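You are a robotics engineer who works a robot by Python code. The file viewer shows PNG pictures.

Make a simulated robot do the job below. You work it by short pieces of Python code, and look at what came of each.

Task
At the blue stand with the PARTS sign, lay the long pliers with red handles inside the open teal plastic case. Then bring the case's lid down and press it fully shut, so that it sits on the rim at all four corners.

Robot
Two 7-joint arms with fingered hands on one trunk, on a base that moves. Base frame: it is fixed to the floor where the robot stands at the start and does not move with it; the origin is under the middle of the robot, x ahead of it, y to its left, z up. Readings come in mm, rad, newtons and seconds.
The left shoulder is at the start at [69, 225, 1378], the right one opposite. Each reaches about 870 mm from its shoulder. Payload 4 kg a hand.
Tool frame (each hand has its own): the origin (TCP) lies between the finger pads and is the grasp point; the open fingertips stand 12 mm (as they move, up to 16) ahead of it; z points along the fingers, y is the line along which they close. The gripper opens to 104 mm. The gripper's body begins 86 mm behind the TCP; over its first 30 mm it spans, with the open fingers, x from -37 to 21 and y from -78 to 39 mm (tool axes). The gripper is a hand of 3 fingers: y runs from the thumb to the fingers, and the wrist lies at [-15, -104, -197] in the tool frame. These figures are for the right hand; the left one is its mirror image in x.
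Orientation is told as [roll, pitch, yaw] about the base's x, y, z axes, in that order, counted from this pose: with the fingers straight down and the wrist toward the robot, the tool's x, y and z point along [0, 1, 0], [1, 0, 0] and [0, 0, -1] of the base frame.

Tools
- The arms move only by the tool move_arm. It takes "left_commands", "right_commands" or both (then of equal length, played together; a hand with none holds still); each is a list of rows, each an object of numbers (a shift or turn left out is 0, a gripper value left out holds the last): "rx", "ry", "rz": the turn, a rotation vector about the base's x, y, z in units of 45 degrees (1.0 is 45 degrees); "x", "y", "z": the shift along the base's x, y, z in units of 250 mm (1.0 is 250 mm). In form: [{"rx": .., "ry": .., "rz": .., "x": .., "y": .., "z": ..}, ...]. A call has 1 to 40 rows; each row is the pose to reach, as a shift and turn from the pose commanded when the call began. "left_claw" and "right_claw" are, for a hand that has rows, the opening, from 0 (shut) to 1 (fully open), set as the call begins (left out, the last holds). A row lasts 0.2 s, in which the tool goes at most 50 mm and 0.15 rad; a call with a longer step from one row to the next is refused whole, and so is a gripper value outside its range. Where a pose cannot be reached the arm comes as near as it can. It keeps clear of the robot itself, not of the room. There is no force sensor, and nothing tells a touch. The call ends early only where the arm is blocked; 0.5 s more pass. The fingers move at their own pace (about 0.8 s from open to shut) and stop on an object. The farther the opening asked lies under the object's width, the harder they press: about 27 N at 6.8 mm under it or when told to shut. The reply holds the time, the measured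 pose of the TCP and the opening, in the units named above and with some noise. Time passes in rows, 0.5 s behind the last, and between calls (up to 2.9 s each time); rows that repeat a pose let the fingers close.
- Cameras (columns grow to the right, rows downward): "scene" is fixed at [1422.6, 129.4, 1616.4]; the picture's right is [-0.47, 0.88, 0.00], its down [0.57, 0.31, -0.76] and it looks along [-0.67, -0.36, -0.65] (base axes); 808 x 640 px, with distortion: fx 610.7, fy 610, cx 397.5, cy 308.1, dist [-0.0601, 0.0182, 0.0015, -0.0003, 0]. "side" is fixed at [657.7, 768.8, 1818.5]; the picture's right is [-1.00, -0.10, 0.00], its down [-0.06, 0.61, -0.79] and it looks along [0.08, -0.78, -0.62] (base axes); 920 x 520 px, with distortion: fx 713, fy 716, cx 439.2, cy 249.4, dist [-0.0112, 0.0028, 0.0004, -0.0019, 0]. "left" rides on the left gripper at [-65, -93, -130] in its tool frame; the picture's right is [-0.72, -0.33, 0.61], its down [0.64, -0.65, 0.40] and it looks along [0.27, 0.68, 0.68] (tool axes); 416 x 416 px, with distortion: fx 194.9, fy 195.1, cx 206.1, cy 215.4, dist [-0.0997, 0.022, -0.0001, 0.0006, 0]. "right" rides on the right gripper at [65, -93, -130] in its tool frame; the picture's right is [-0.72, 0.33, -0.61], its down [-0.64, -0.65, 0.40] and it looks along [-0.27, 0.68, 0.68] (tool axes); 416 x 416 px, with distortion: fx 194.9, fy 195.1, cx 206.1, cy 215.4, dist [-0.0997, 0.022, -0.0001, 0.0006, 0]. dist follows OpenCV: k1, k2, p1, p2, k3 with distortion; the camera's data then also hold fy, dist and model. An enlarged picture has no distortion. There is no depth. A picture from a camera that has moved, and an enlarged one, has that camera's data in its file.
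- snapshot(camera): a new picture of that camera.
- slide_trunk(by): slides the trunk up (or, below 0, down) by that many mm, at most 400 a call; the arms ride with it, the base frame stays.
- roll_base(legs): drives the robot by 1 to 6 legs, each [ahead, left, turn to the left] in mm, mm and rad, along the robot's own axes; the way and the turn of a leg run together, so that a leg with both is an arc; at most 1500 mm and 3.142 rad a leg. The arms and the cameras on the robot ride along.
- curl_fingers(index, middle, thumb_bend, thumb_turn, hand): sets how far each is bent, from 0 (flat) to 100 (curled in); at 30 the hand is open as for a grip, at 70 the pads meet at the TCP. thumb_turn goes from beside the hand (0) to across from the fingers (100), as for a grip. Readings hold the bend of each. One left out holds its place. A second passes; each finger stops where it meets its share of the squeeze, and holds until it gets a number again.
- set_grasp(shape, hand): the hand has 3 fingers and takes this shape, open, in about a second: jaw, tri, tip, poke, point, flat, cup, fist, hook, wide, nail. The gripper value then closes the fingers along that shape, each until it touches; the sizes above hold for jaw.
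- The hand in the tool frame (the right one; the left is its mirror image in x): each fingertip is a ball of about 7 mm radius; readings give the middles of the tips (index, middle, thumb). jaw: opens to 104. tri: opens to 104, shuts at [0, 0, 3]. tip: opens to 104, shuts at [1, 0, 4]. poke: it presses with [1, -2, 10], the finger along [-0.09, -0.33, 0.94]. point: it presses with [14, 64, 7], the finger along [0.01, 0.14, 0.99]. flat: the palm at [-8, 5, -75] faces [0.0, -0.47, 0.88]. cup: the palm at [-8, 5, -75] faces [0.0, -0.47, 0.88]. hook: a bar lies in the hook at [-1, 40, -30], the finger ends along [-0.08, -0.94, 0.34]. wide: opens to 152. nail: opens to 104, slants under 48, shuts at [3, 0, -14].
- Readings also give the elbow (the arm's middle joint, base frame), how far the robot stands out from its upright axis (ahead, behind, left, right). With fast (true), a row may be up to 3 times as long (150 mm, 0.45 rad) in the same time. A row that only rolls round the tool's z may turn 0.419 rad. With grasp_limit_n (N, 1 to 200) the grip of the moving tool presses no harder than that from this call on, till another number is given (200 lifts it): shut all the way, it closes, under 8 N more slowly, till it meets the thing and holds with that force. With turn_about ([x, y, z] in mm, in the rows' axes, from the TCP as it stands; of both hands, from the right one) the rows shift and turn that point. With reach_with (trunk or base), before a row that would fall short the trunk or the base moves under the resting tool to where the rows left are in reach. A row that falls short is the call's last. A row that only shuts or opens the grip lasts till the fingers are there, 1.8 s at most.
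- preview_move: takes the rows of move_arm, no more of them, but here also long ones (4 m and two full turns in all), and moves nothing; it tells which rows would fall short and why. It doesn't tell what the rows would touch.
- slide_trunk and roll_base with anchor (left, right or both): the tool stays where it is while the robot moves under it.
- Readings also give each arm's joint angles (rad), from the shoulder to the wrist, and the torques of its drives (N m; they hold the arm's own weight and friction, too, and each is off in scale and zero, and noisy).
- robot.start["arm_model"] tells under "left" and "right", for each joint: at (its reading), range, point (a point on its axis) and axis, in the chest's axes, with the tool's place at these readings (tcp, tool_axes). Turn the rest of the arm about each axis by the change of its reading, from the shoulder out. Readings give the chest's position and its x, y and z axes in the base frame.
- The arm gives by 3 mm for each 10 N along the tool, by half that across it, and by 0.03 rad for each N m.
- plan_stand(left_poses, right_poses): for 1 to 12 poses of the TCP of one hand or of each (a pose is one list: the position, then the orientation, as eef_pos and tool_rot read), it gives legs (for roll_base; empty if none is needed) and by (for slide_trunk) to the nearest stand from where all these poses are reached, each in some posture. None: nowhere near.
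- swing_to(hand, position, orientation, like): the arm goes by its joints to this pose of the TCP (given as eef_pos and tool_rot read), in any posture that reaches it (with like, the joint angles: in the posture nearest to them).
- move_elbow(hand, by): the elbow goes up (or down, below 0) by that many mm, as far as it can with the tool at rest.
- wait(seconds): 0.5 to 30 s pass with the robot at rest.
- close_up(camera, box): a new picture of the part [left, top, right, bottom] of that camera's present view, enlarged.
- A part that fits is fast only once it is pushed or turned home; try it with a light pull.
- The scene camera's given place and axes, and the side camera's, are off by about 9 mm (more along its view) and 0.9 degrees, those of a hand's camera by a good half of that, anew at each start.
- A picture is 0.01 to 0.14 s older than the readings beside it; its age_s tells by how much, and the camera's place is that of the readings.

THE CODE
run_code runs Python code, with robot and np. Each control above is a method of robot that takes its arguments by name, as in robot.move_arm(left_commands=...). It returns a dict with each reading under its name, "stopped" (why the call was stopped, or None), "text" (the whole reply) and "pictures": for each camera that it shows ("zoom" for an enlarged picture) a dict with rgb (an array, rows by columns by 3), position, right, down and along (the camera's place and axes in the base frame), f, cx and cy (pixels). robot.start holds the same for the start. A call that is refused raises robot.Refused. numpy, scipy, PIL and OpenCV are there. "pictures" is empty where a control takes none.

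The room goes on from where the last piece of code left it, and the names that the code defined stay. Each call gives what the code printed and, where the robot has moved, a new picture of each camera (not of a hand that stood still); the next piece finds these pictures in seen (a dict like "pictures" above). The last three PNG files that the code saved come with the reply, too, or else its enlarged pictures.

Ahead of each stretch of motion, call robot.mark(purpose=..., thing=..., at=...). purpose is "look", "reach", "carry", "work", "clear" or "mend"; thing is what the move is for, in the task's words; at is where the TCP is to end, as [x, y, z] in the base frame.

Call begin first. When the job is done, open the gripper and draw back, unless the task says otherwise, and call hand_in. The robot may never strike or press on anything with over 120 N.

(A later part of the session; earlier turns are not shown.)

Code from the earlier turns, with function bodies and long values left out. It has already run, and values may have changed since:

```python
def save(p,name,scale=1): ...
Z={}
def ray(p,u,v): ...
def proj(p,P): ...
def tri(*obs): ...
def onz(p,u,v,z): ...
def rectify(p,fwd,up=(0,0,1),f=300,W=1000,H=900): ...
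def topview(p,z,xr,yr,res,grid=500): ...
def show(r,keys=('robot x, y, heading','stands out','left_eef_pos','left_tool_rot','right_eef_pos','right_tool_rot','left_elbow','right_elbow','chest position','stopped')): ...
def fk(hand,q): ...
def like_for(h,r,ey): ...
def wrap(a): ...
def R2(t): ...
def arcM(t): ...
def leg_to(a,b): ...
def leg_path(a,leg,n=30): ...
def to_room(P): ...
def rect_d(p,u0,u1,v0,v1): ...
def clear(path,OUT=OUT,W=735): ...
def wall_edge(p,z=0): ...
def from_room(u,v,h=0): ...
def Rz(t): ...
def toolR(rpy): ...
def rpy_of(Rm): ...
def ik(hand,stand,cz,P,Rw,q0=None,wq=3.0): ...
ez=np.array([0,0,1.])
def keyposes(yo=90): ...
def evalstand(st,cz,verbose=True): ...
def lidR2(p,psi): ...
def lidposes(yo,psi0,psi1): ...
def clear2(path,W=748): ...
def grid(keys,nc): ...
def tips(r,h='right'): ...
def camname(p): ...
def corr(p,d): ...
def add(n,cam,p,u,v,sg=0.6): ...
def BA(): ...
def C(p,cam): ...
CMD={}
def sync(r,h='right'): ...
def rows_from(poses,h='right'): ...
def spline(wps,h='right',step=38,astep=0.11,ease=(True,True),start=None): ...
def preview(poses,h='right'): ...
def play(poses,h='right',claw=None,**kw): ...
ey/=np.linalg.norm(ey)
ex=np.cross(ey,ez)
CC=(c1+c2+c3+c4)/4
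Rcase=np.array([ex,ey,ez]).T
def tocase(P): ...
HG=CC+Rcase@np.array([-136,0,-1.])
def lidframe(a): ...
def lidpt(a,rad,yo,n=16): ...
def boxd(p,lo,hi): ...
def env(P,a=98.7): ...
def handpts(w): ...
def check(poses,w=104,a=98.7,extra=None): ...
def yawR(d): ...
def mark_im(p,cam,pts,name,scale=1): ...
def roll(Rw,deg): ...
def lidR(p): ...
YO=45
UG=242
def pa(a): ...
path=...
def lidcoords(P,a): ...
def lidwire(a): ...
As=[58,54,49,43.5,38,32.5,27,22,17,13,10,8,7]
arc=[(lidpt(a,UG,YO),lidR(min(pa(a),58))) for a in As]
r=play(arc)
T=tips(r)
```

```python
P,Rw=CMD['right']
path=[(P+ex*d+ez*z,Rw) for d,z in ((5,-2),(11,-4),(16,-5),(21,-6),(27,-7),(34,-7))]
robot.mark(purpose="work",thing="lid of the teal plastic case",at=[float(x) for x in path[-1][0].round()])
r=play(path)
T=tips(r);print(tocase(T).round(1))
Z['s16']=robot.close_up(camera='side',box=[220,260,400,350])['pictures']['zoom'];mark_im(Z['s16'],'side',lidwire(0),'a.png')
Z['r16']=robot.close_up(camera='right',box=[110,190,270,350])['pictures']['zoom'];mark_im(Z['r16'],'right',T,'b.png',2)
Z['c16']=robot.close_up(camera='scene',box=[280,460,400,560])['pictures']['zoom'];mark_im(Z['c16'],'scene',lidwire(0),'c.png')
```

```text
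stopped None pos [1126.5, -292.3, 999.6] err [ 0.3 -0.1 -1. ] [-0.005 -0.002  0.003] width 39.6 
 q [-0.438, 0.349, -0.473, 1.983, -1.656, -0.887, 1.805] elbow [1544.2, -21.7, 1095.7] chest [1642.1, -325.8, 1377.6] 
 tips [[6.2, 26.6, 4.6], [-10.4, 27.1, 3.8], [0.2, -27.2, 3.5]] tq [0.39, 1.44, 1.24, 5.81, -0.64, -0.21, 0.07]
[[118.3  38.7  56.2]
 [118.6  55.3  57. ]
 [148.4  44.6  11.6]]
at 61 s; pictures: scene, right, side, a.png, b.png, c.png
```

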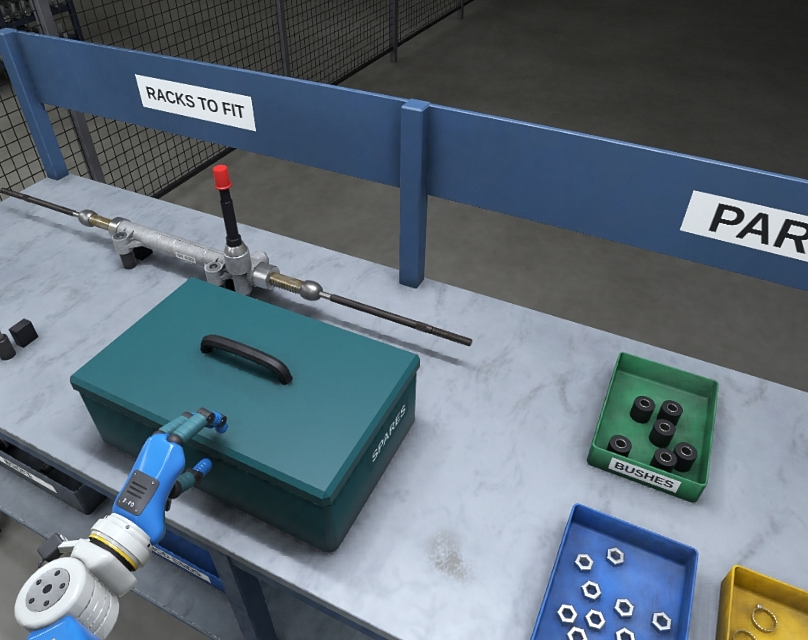

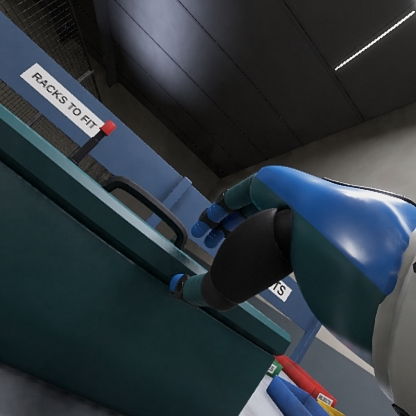

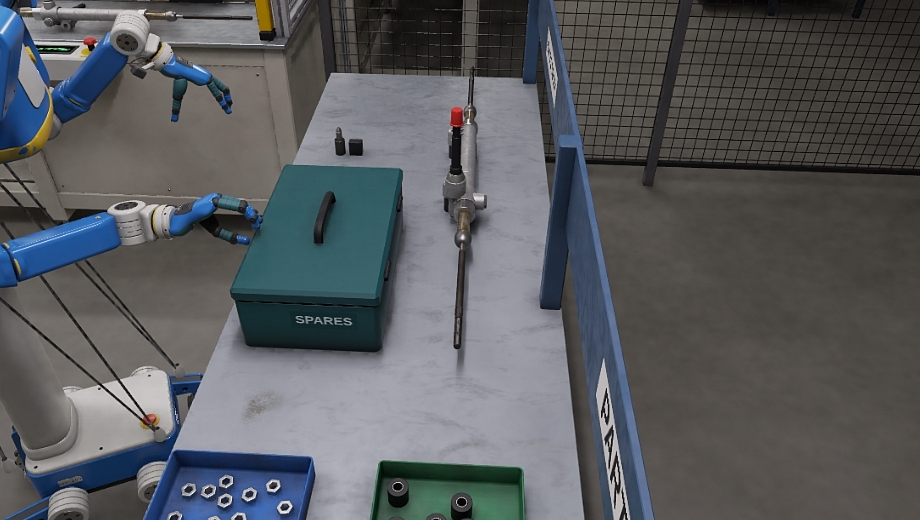

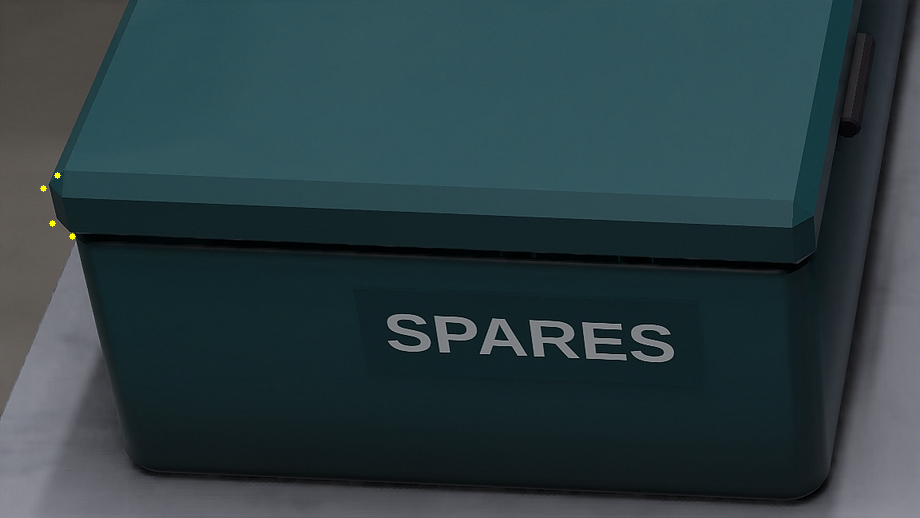

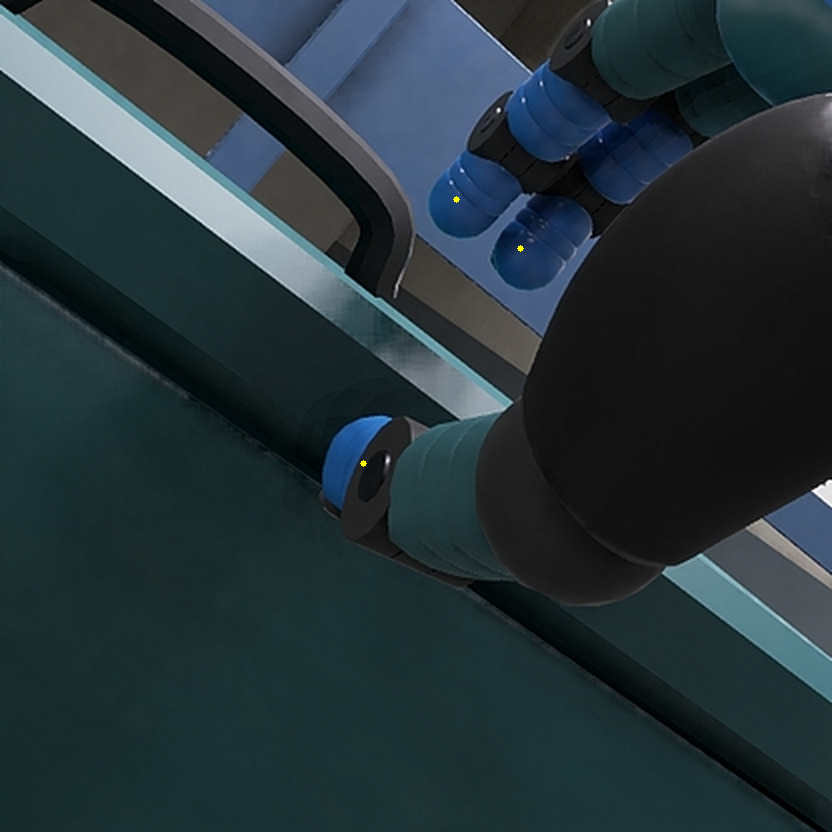

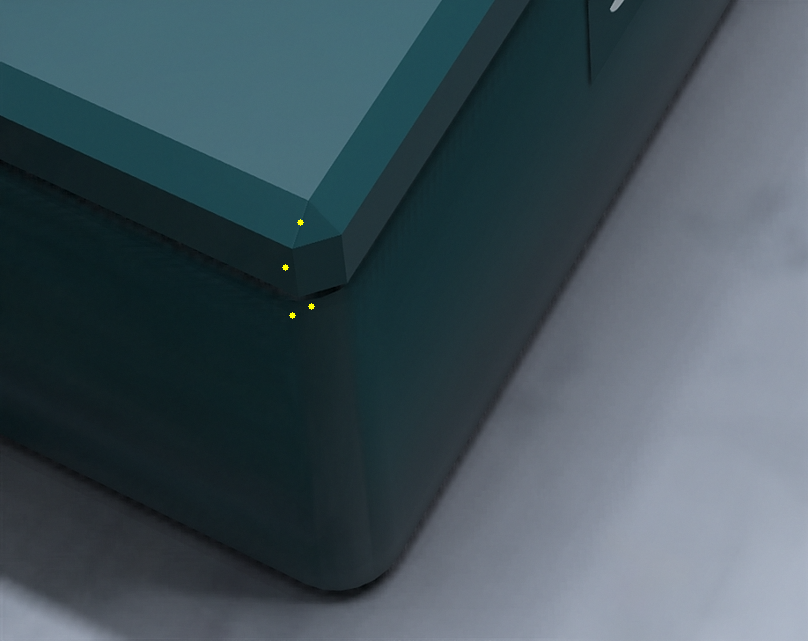

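```python
def lidshots(tag):
    for k,cam,box in [('c_fp','scene',[280,460,400,560]),('c_bp','scene',[370,320,490,420]),('c_fm','scene',[40,340,160,440]),('c_bm','scene',[140,240,260,340]),('s_p','side',[220,260,400,350]),('s_m','side',[260,130,440,220])]:
        Z[tag+k]=robot.close_up(camera=cam,box=box)['pictures']['zoom']
    grid([tag+k for k in ('c_fp','c_bp','c_fm','c_bm')],2).save('g1.png');grid([tag+'s_p',tag+'s_m'],1).save('g2.png')
lidshots('A')
```

```text
[('Ac_fp', (641, 808, 3)), ('Ac_bp', (641, 808, 3)), ('Ac_fm', (641, 808, 3)), ('Ac_bm', (641, 808, 3))]
[('As_p', (518, 920, 3)), ('As_m', (518, 920, 3))]
at 61 s; pictures: g1.png, g2.png
```

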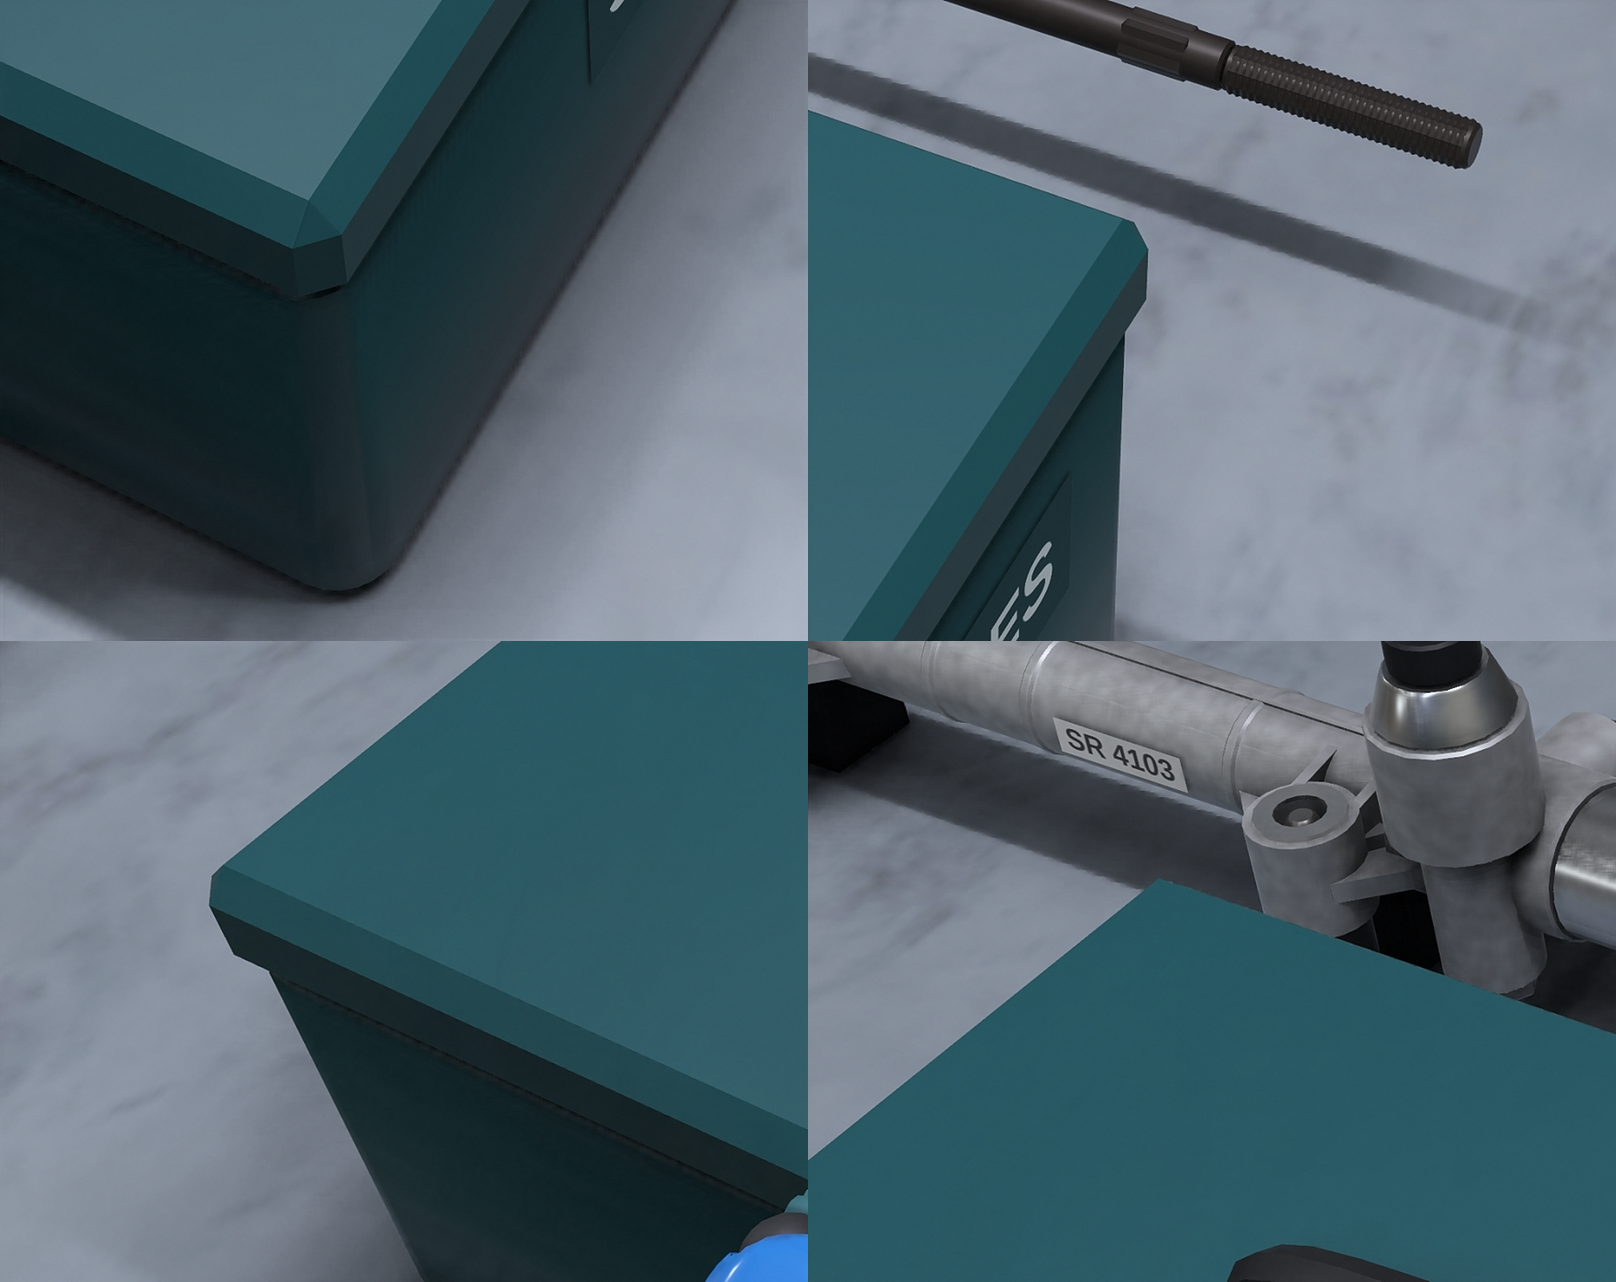

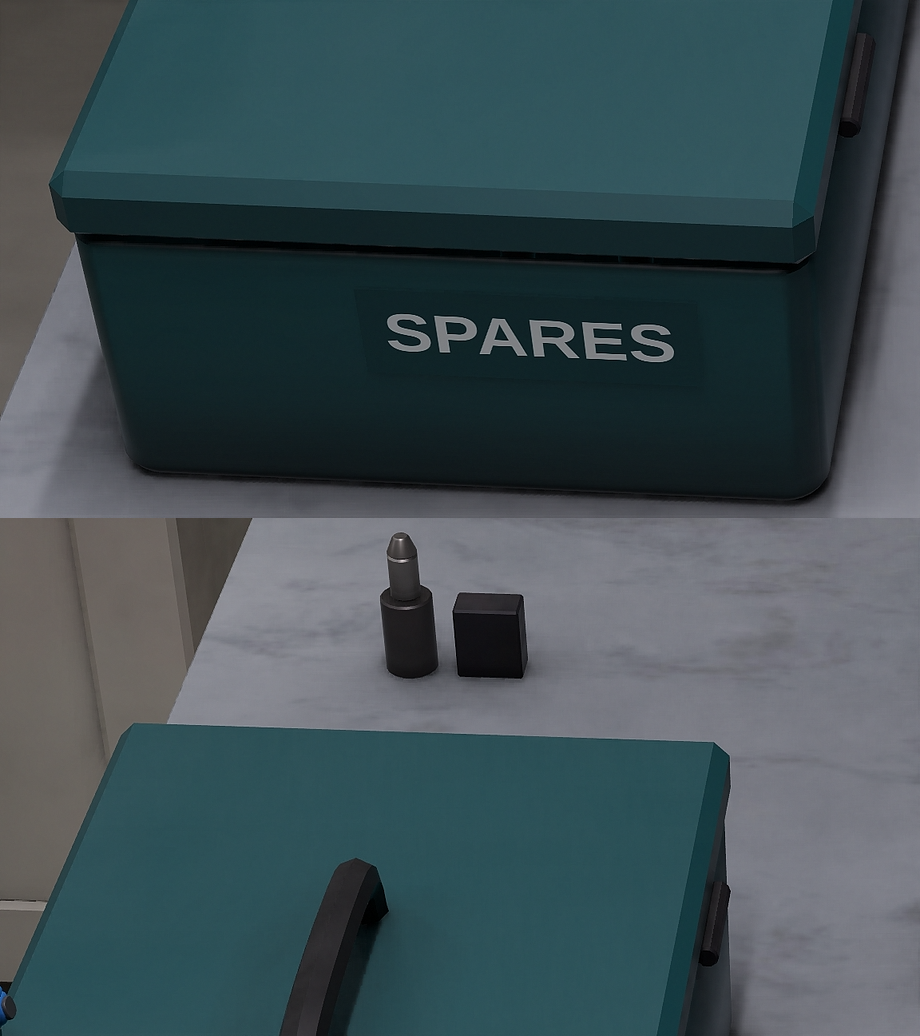

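```python
def corners(tag,pts):
    for n,(kc,uc,vc,ks,us,vs) in pts.items():
        X,e=tri((C(Z[tag+kc],'scene'),uc,vc),(C(Z[tag+ks],'side'),us,vs));print(n,tocase(X).round(1),e)
ptsA=dict(fp=('c_fp',308,200,'s_p',66,171),bp=('c_bp',1122-808,218,'s_p',794,200),fm=('c_fm',226,865-641,'s_m',133,723-518),bm=('c_bm',1160-808,879-641,'s_m',713,742-518))
corners('A',ptsA)
print(tocase(tri((C(Z['Ac_fp'],'scene'),346,284),(C(Z['As_p'],'side'),67,231))[0]).round(1))
def casept(x,y,z): return CC+Rcase@np.array([x,y,z])
P,Rw=CMD['right'];print(tocase(P))
path=spline([(casept(138,35,62),lidR(44)),(casept(118,15,72),lidR(22)),(casept(98,2,58),lidR(6)),(casept(96,0,46),lidR(3))],step=30,astep=0.125)
for P,Rw in path: print(tocase(P).round(),end='; ')
check(path,w=0,a=0);check(path[:3],w=40,a=0);preview(path+[(casept(96,0,28),lidR(3))])
```

```text
fp [124.6 205.   31.2] [0.1, 0.1]
bp [-125.4  205.2   30.9] [0.1, 0.1]
fm [ 124.8 -204.3   32.1] [0.1, 0.1]
bm [-125.3 -204.4   31. ] [0.1, 0.1]
[125.9 212.1  10.2]
[136.2462592   45.          37.37311953]
[137.  43.  44.]; [138.  39.  55.]; [138.  34.  63.]; [134.  28.  67.]; [127.  22.  71.]; [119.  16.  72.]; [111.  10.  70.]; [102.   5.  64.]; [97.  1. 55.]; [96.  0. 46.]; {'lid': (-1.3, 0, 8), 'handle': (39.0, 9, 2), 'wall': (27.5, 0, 8), 'green': (502.4, 0, 4), 'blue': (403.7, 0, 14), 'rod': (345.0, 9, 6), 'top': (128.5, 0, 15)}
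{'lid': (6.6, 0, 8), 'handle': (91.7, 2, 0), 'wall': (18.5, 0, 8), 'green': (500.0, 0, 4), 'blue': (403.7, 0, 14), 'rod': (390.4, 0, 4), 'top': (123.6, 0, 8)}
every row is in reach
right fingertips at the last pose, as now bent (base frame): [[1061.0, -345.0, 988.0], [1061.0, -328.0, 988.0], [1115.0, -337.0, 986.0]]
at 61 s; pictures: scene, side
```

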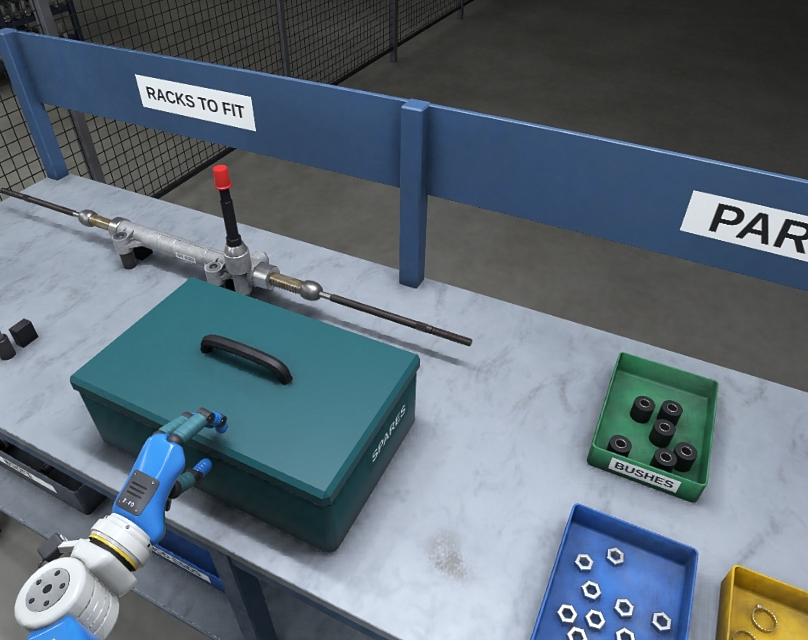

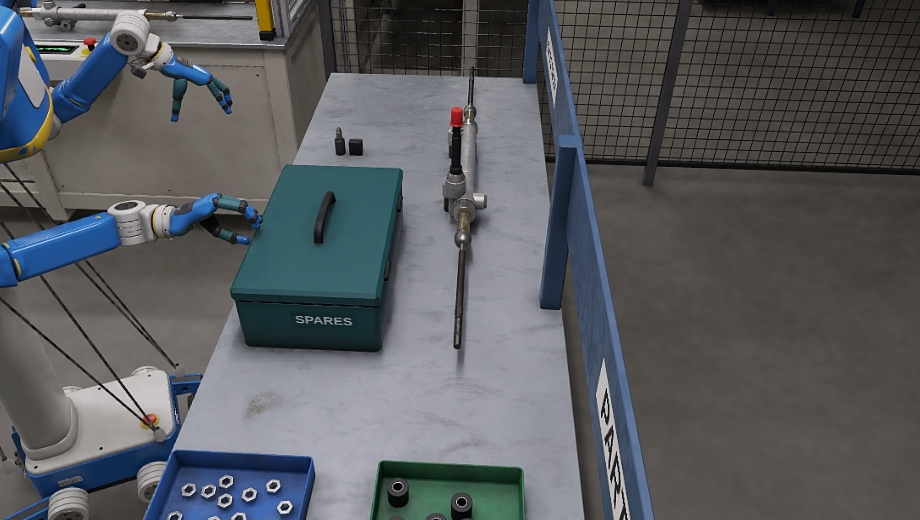

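```python
path=spline([(casept(143,38,60),lidR(48)),(casept(122,16,73),lidR(24)),(casept(100,2,60),lidR(6)),(casept(98,0,47),lidR(2))],step=30,astep=0.125)
press=[(casept(98,0,z),lidR(2)) for z in (42,38,34,31)]
check(path,w=0,a=0)
robot.mark(purpose="work",thing="lid of the teal plastic case (press it shut)",at=[float(x) for x in press[-1][0].round()])
r=play(path+press,claw=0.0)
print(tocase(r['right_eef_pos']).round(1),tocase(tips(r)).round(1),r['right_bend'])
lidshots('B')
Z['s17']=robot.close_up(camera='side',box=[200,170,400,350])['pictures']['zoom'];save(Z['s17'],'a.png')
```

```text
{'lid': (1.4, 0, 8), 'handle': (40.1, 9, 2), 'wall': (29.8, 0, 8), 'green': (504.0, 0, 4), 'blue': (405.1, 0, 14), 'rod': (346.1, 9, 6), 'top': (130.5, 0, 15)}
stopped None pos [1090.0, -340.1, 1005.2] err [ 0.3 -1.4 10.9] [-0.013  0.02   0.   ] width 0.0 
 q [0.017, 0.22, -0.171, 2.117, -0.187, -1.524, 0.634] elbow [1416.2, -117.3, 1067.1] chest [1645.5, -325.7, 1377.8] 
 tips [[6.3, 0.4, 2.9], [-10.0, 0.9, 2.7], [-1.9, -0.7, 0.7]] tq [-1.56, 1.25, -0.93, -1.65, 0.93, -2.35, -0.3]
[98.2 -1.4 41.9] [[97.7 -7.8 39.1]
 [97.2  8.5 39.2]
 [98.9  0.5 41.2]] [71.0, 72.0, 74.0, 100.0]
[('Bc_fp', (641, 808, 3)), ('Bc_bp', (641, 808, 3)), ('Bc_fm', (641, 808, 3)), ('Bc_bm', (641, 808, 3))]
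[('Bs_p', (518, 920, 3)), ('Bs_m', (518, 920, 3))]
at 64 s; pictures: scene, right, side, g1.png, g2.png, a.png
```

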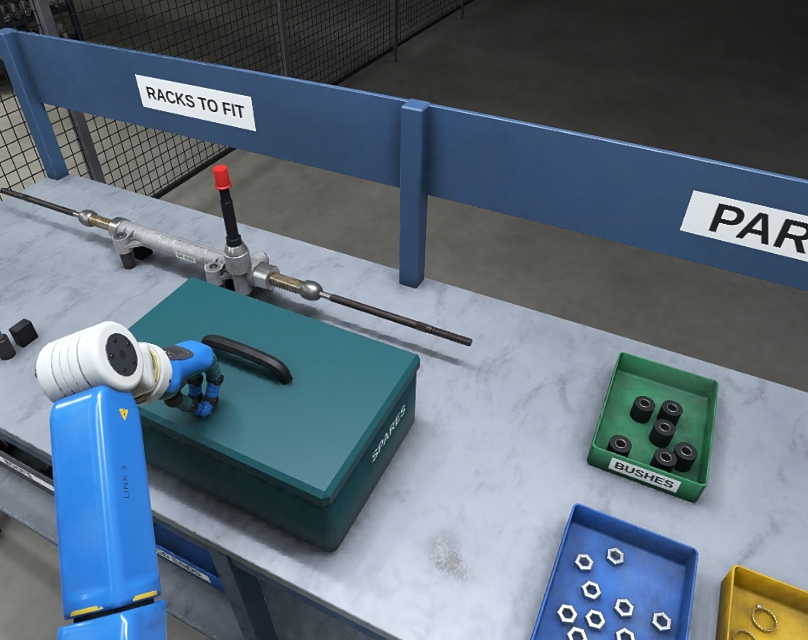

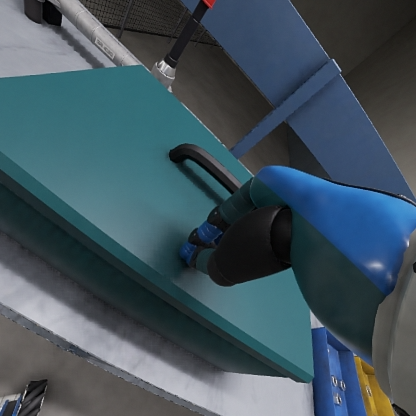

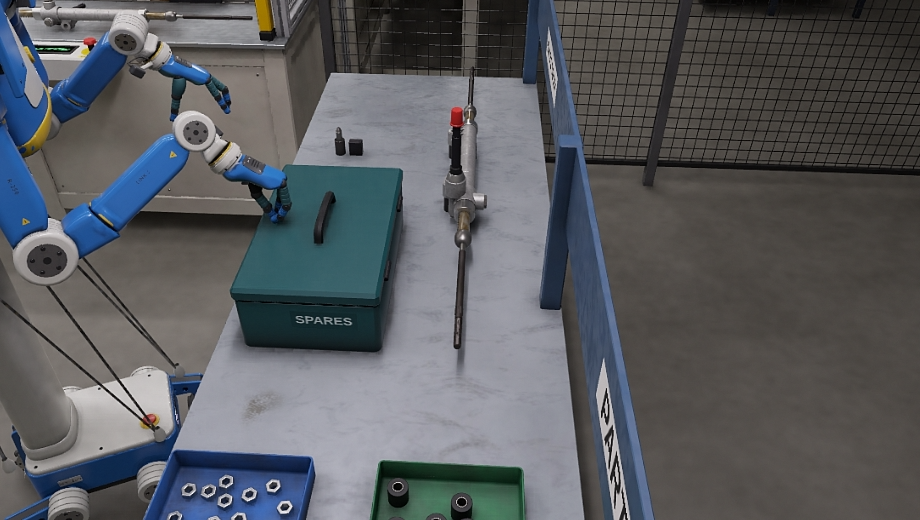

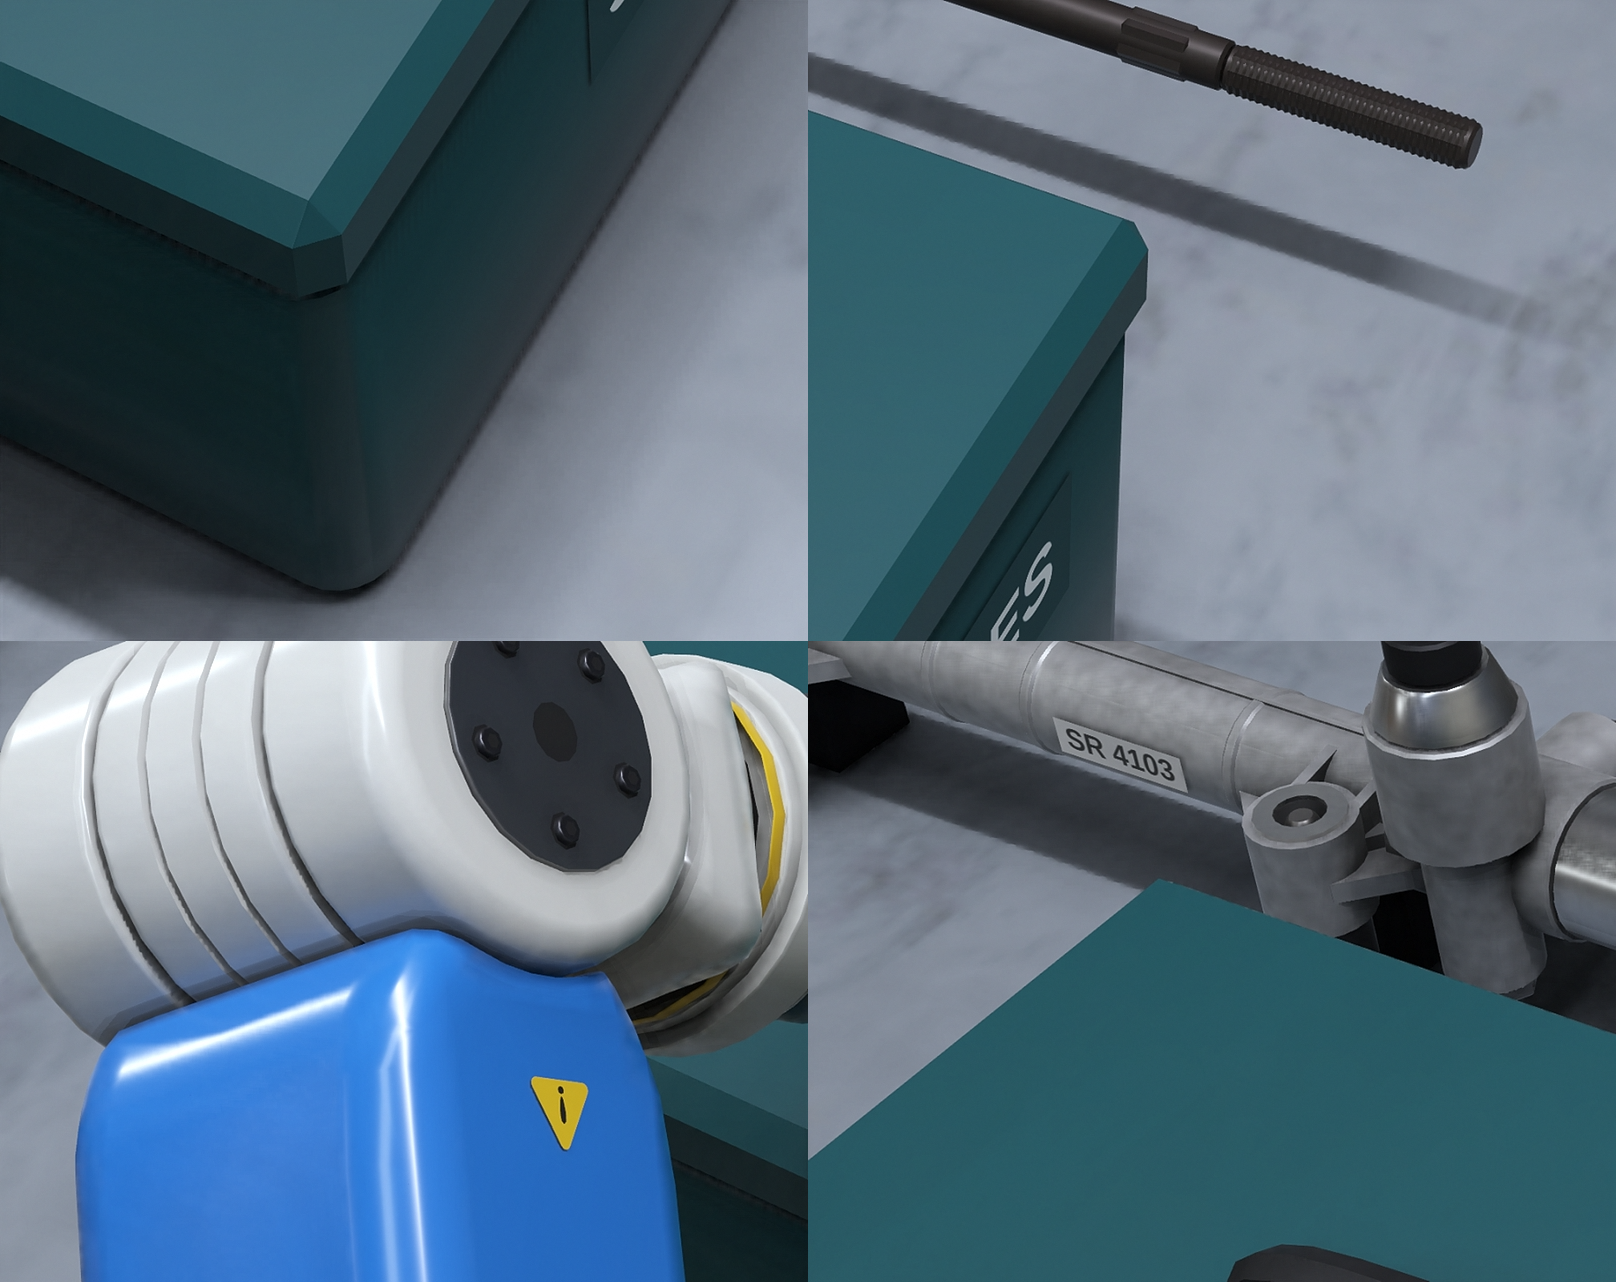

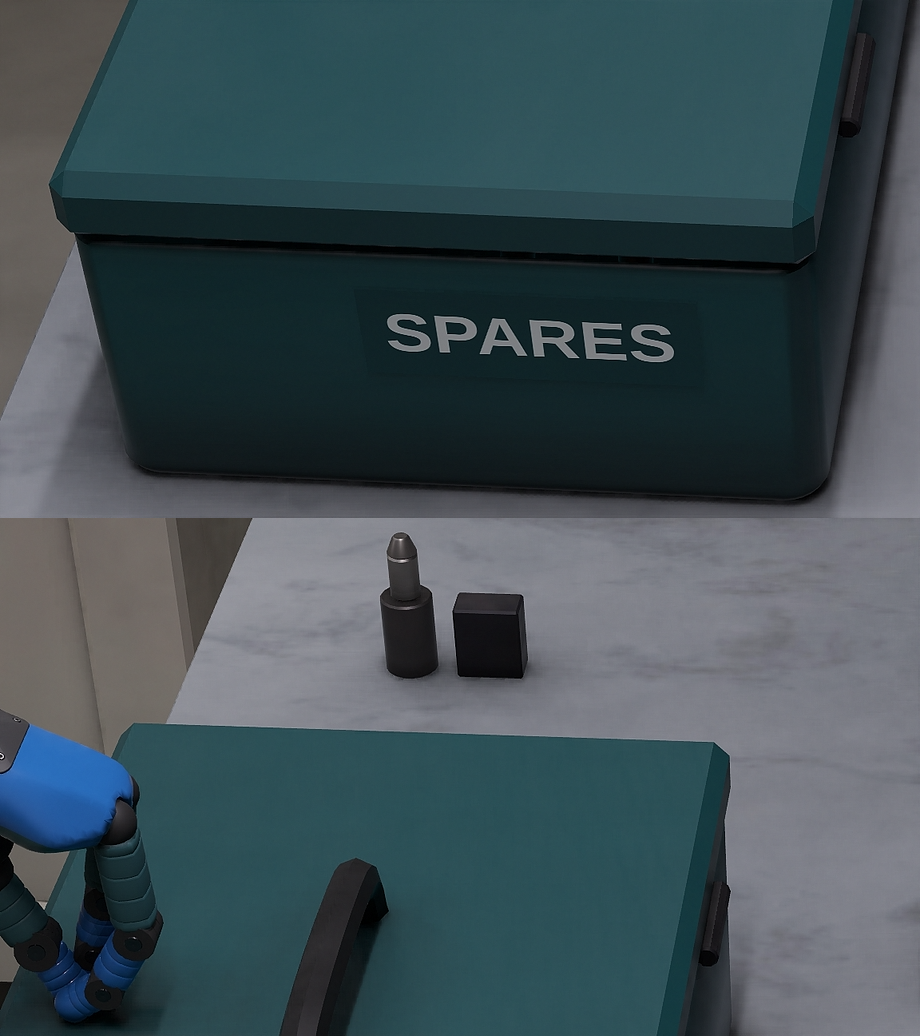

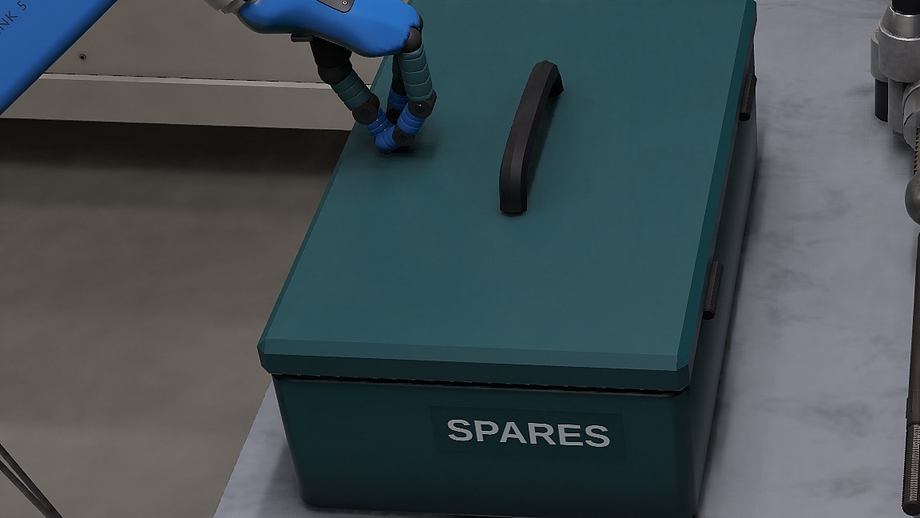

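```python
end=casept(265,95,150)
robot.mark(purpose="clear",thing="lid of the teal plastic case",at=[float(x) for x in end.round()])
r=play([(casept(98,0,46),lidR(2)),(casept(101,2,66),lidR(2))])
path=spline([(casept(150,25,115),lidR(3)),(end,Rz(np.radians(15))@lidR(5))],step=40)
check(path,w=104,a=0);pv=robot.preview_move(right_commands=rows_from(path))['text'];print(pv)
if 'every row is in reach' not in pv:
    end=casept(200,20,140);path=spline([(casept(135,10,110),lidR(3)),(end,lidR(5))],step=40);preview(path)
r=play(path,claw=1.0)
lidshots('C')
```

```text
stopped None pos [1093.4, -336.4, 1030.0] err [0.8 0.2 0.7] [-0.005  0.005 -0.001] width 0.0 
 q [0.047, 0.22, -0.154, 2.178, -0.173, -1.625, 0.604] elbow [1405.0, -119.7, 1064.2] chest [1642.7, -324.8, 1376.1] 
 tips [[6.4, 1.1, 4.4], [-10.0, 0.9, 2.7], [-0.7, -1.4, 1.2]] tq [6.91, 2.24, 1.98, 4.99, -0.3, 0.68, 0.01]
{'lid': (35.7, 0, 0), 'handle': (26.9, 0, 0), 'wall': (70.7, 0, 8), 'green': (502.5, 0, 4), 'blue': (421.7, 7, 4), 'rod': (330.8, 0, 4), 'top': (174.4, 0, 8)}
right hand would fall short: row 4, 5, 6, 7, 8 (row 4: joint 4 at its end (1 is at the shoulder); short by 10.0 mm and 0.0 rad; the last pose is in reach with the trunk moved by -300.0 mm; with reach_with the robot looks for a place from which the rows are in reach)
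right fingertips at the last pose, as now bent (base frame): [[1254.0, -243.0, 1109.0], [1249.0, -227.0, 1110.0], [1254.0, -235.0, 1112.0]]
right hand would fall short: row 5, 6 (row 5: joint 4 at its end (1 is at the shoulder); short by 16.0 mm and 0.0 rad; the last pose is in reach with the trunk moved by 50.0 mm; with reach_with the robot looks for a place from which the rows are in reach)
right fingertips at the last pose, as now bent (base frame): [[1190.0, -320.0, 1099.0], [1190.0, -304.0, 1100.0], [1192.0, -313.0, 1102.0]]
stopped None pos [1166.2, -318.1, 1095.0] err [-24.7  -3.5  -8.3] [-0.003 -0.013  0.002] width 99.0 
 q [-0.063, -0.023, -0.161, 2.51, -0.398, -1.794, 0.342] elbow [1474.4, -173.0, 1057.8] chest [1642.0, -325.4, 1377.1] 
 tips [[7.4, 59.0, 3.0], [-10.4, 59.0, 4.2], [0.0, -59.1, 1.7]] tq [4.75, 0.06, -0.65, 4.33, -0.12, 0.81, 0.14]
[('Cc_fp', (641, 808, 3)), ('Cc_bp', (641, 808, 3)), ('Cc_fm', (641, 808, 3)), ('Cc_bm', (641, 808, 3))]
[('Cs_p', (518, 920, 3)), ('Cs_m', (518, 920, 3))]
at 66 s; pictures: scene, right, side, g1.png, g2.png
```

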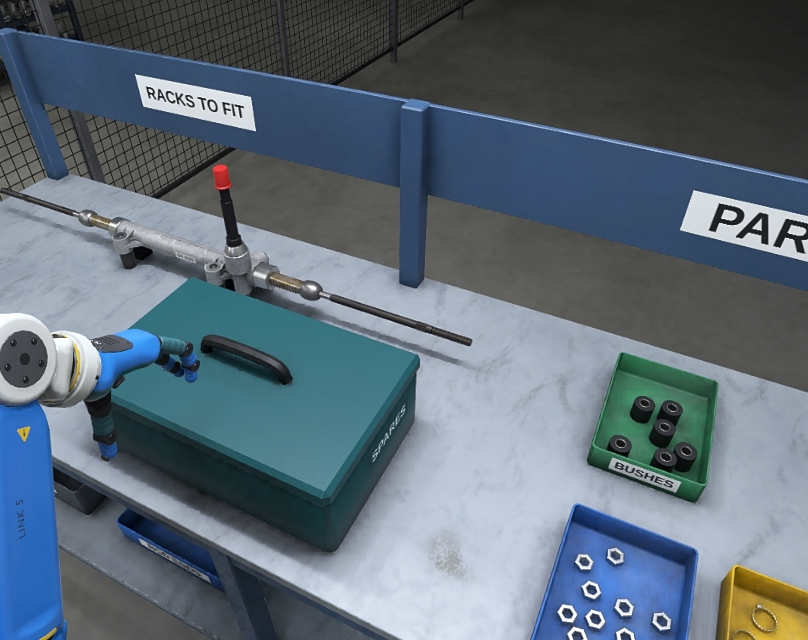

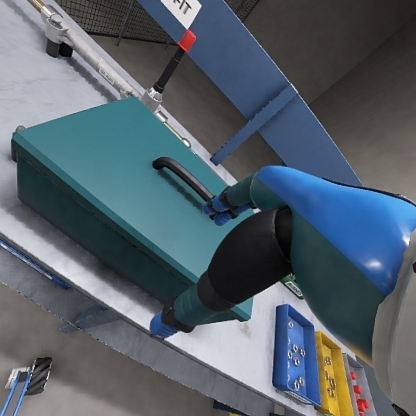

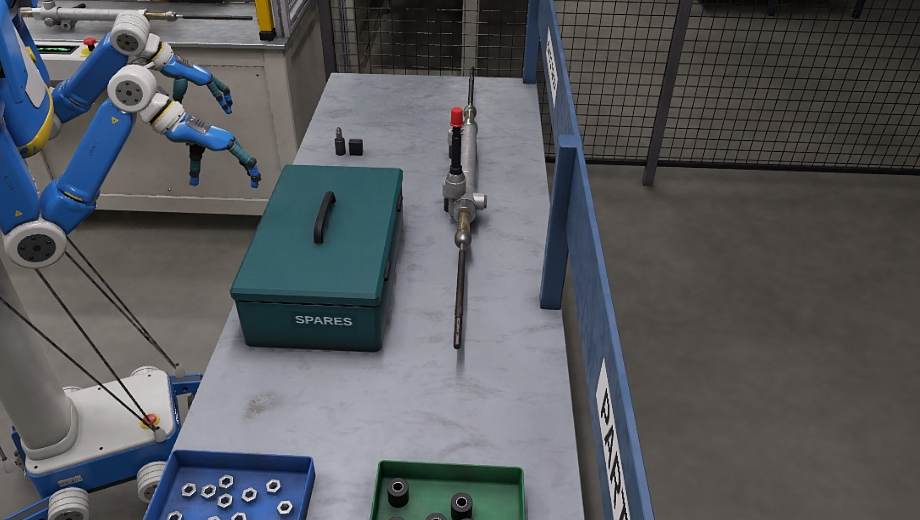

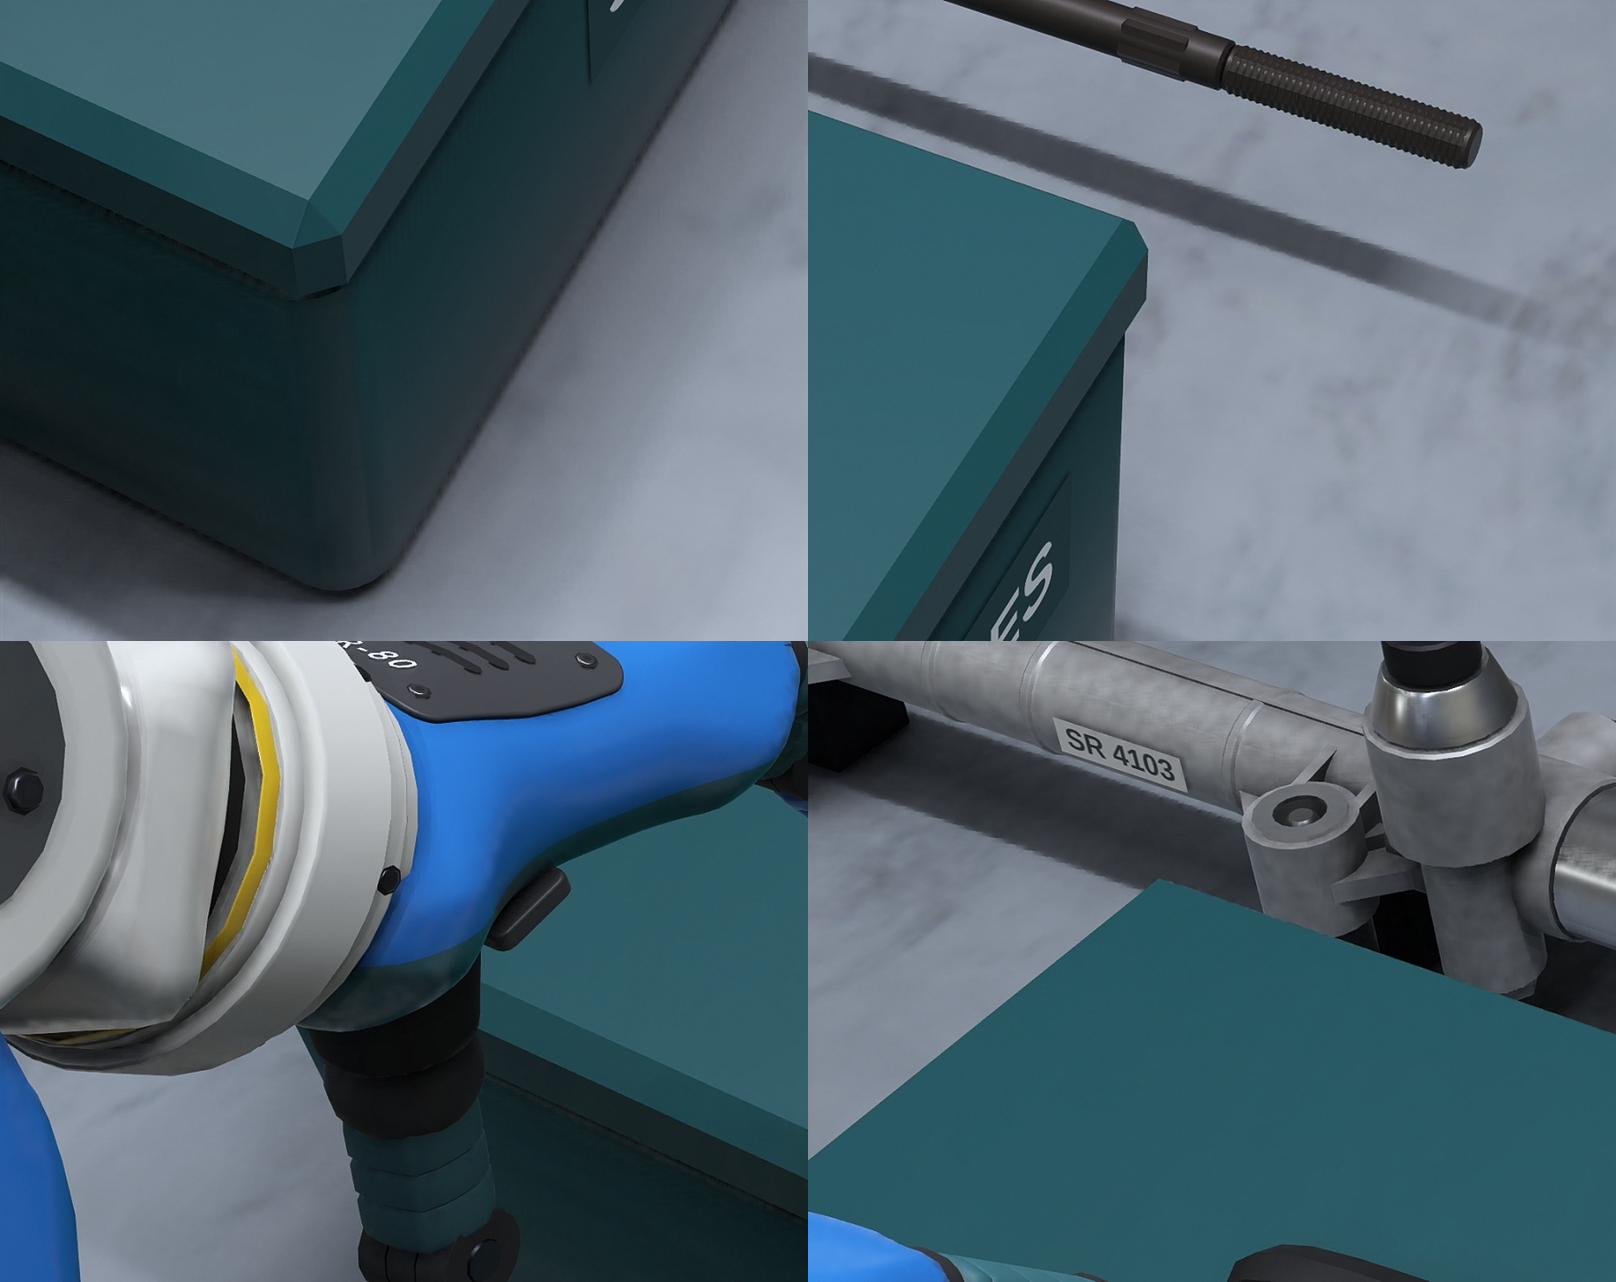

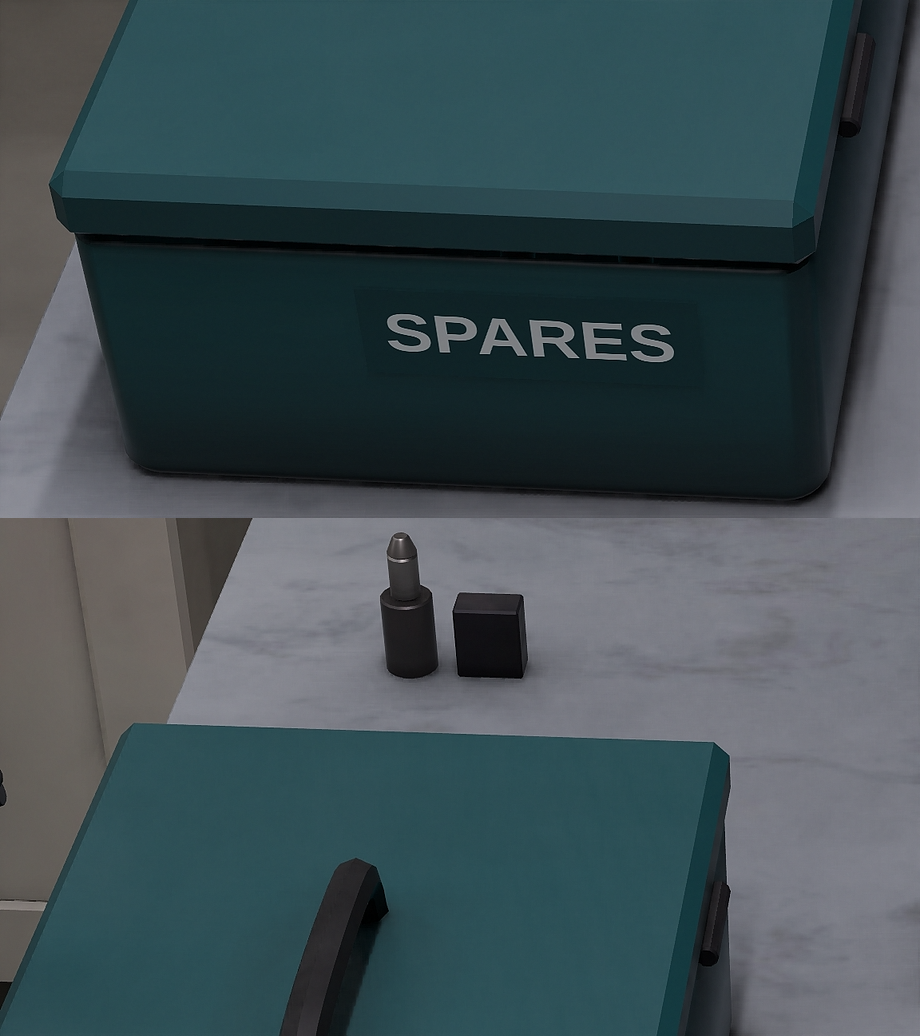

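Request:
hand_in()

```text
Handed in.
```

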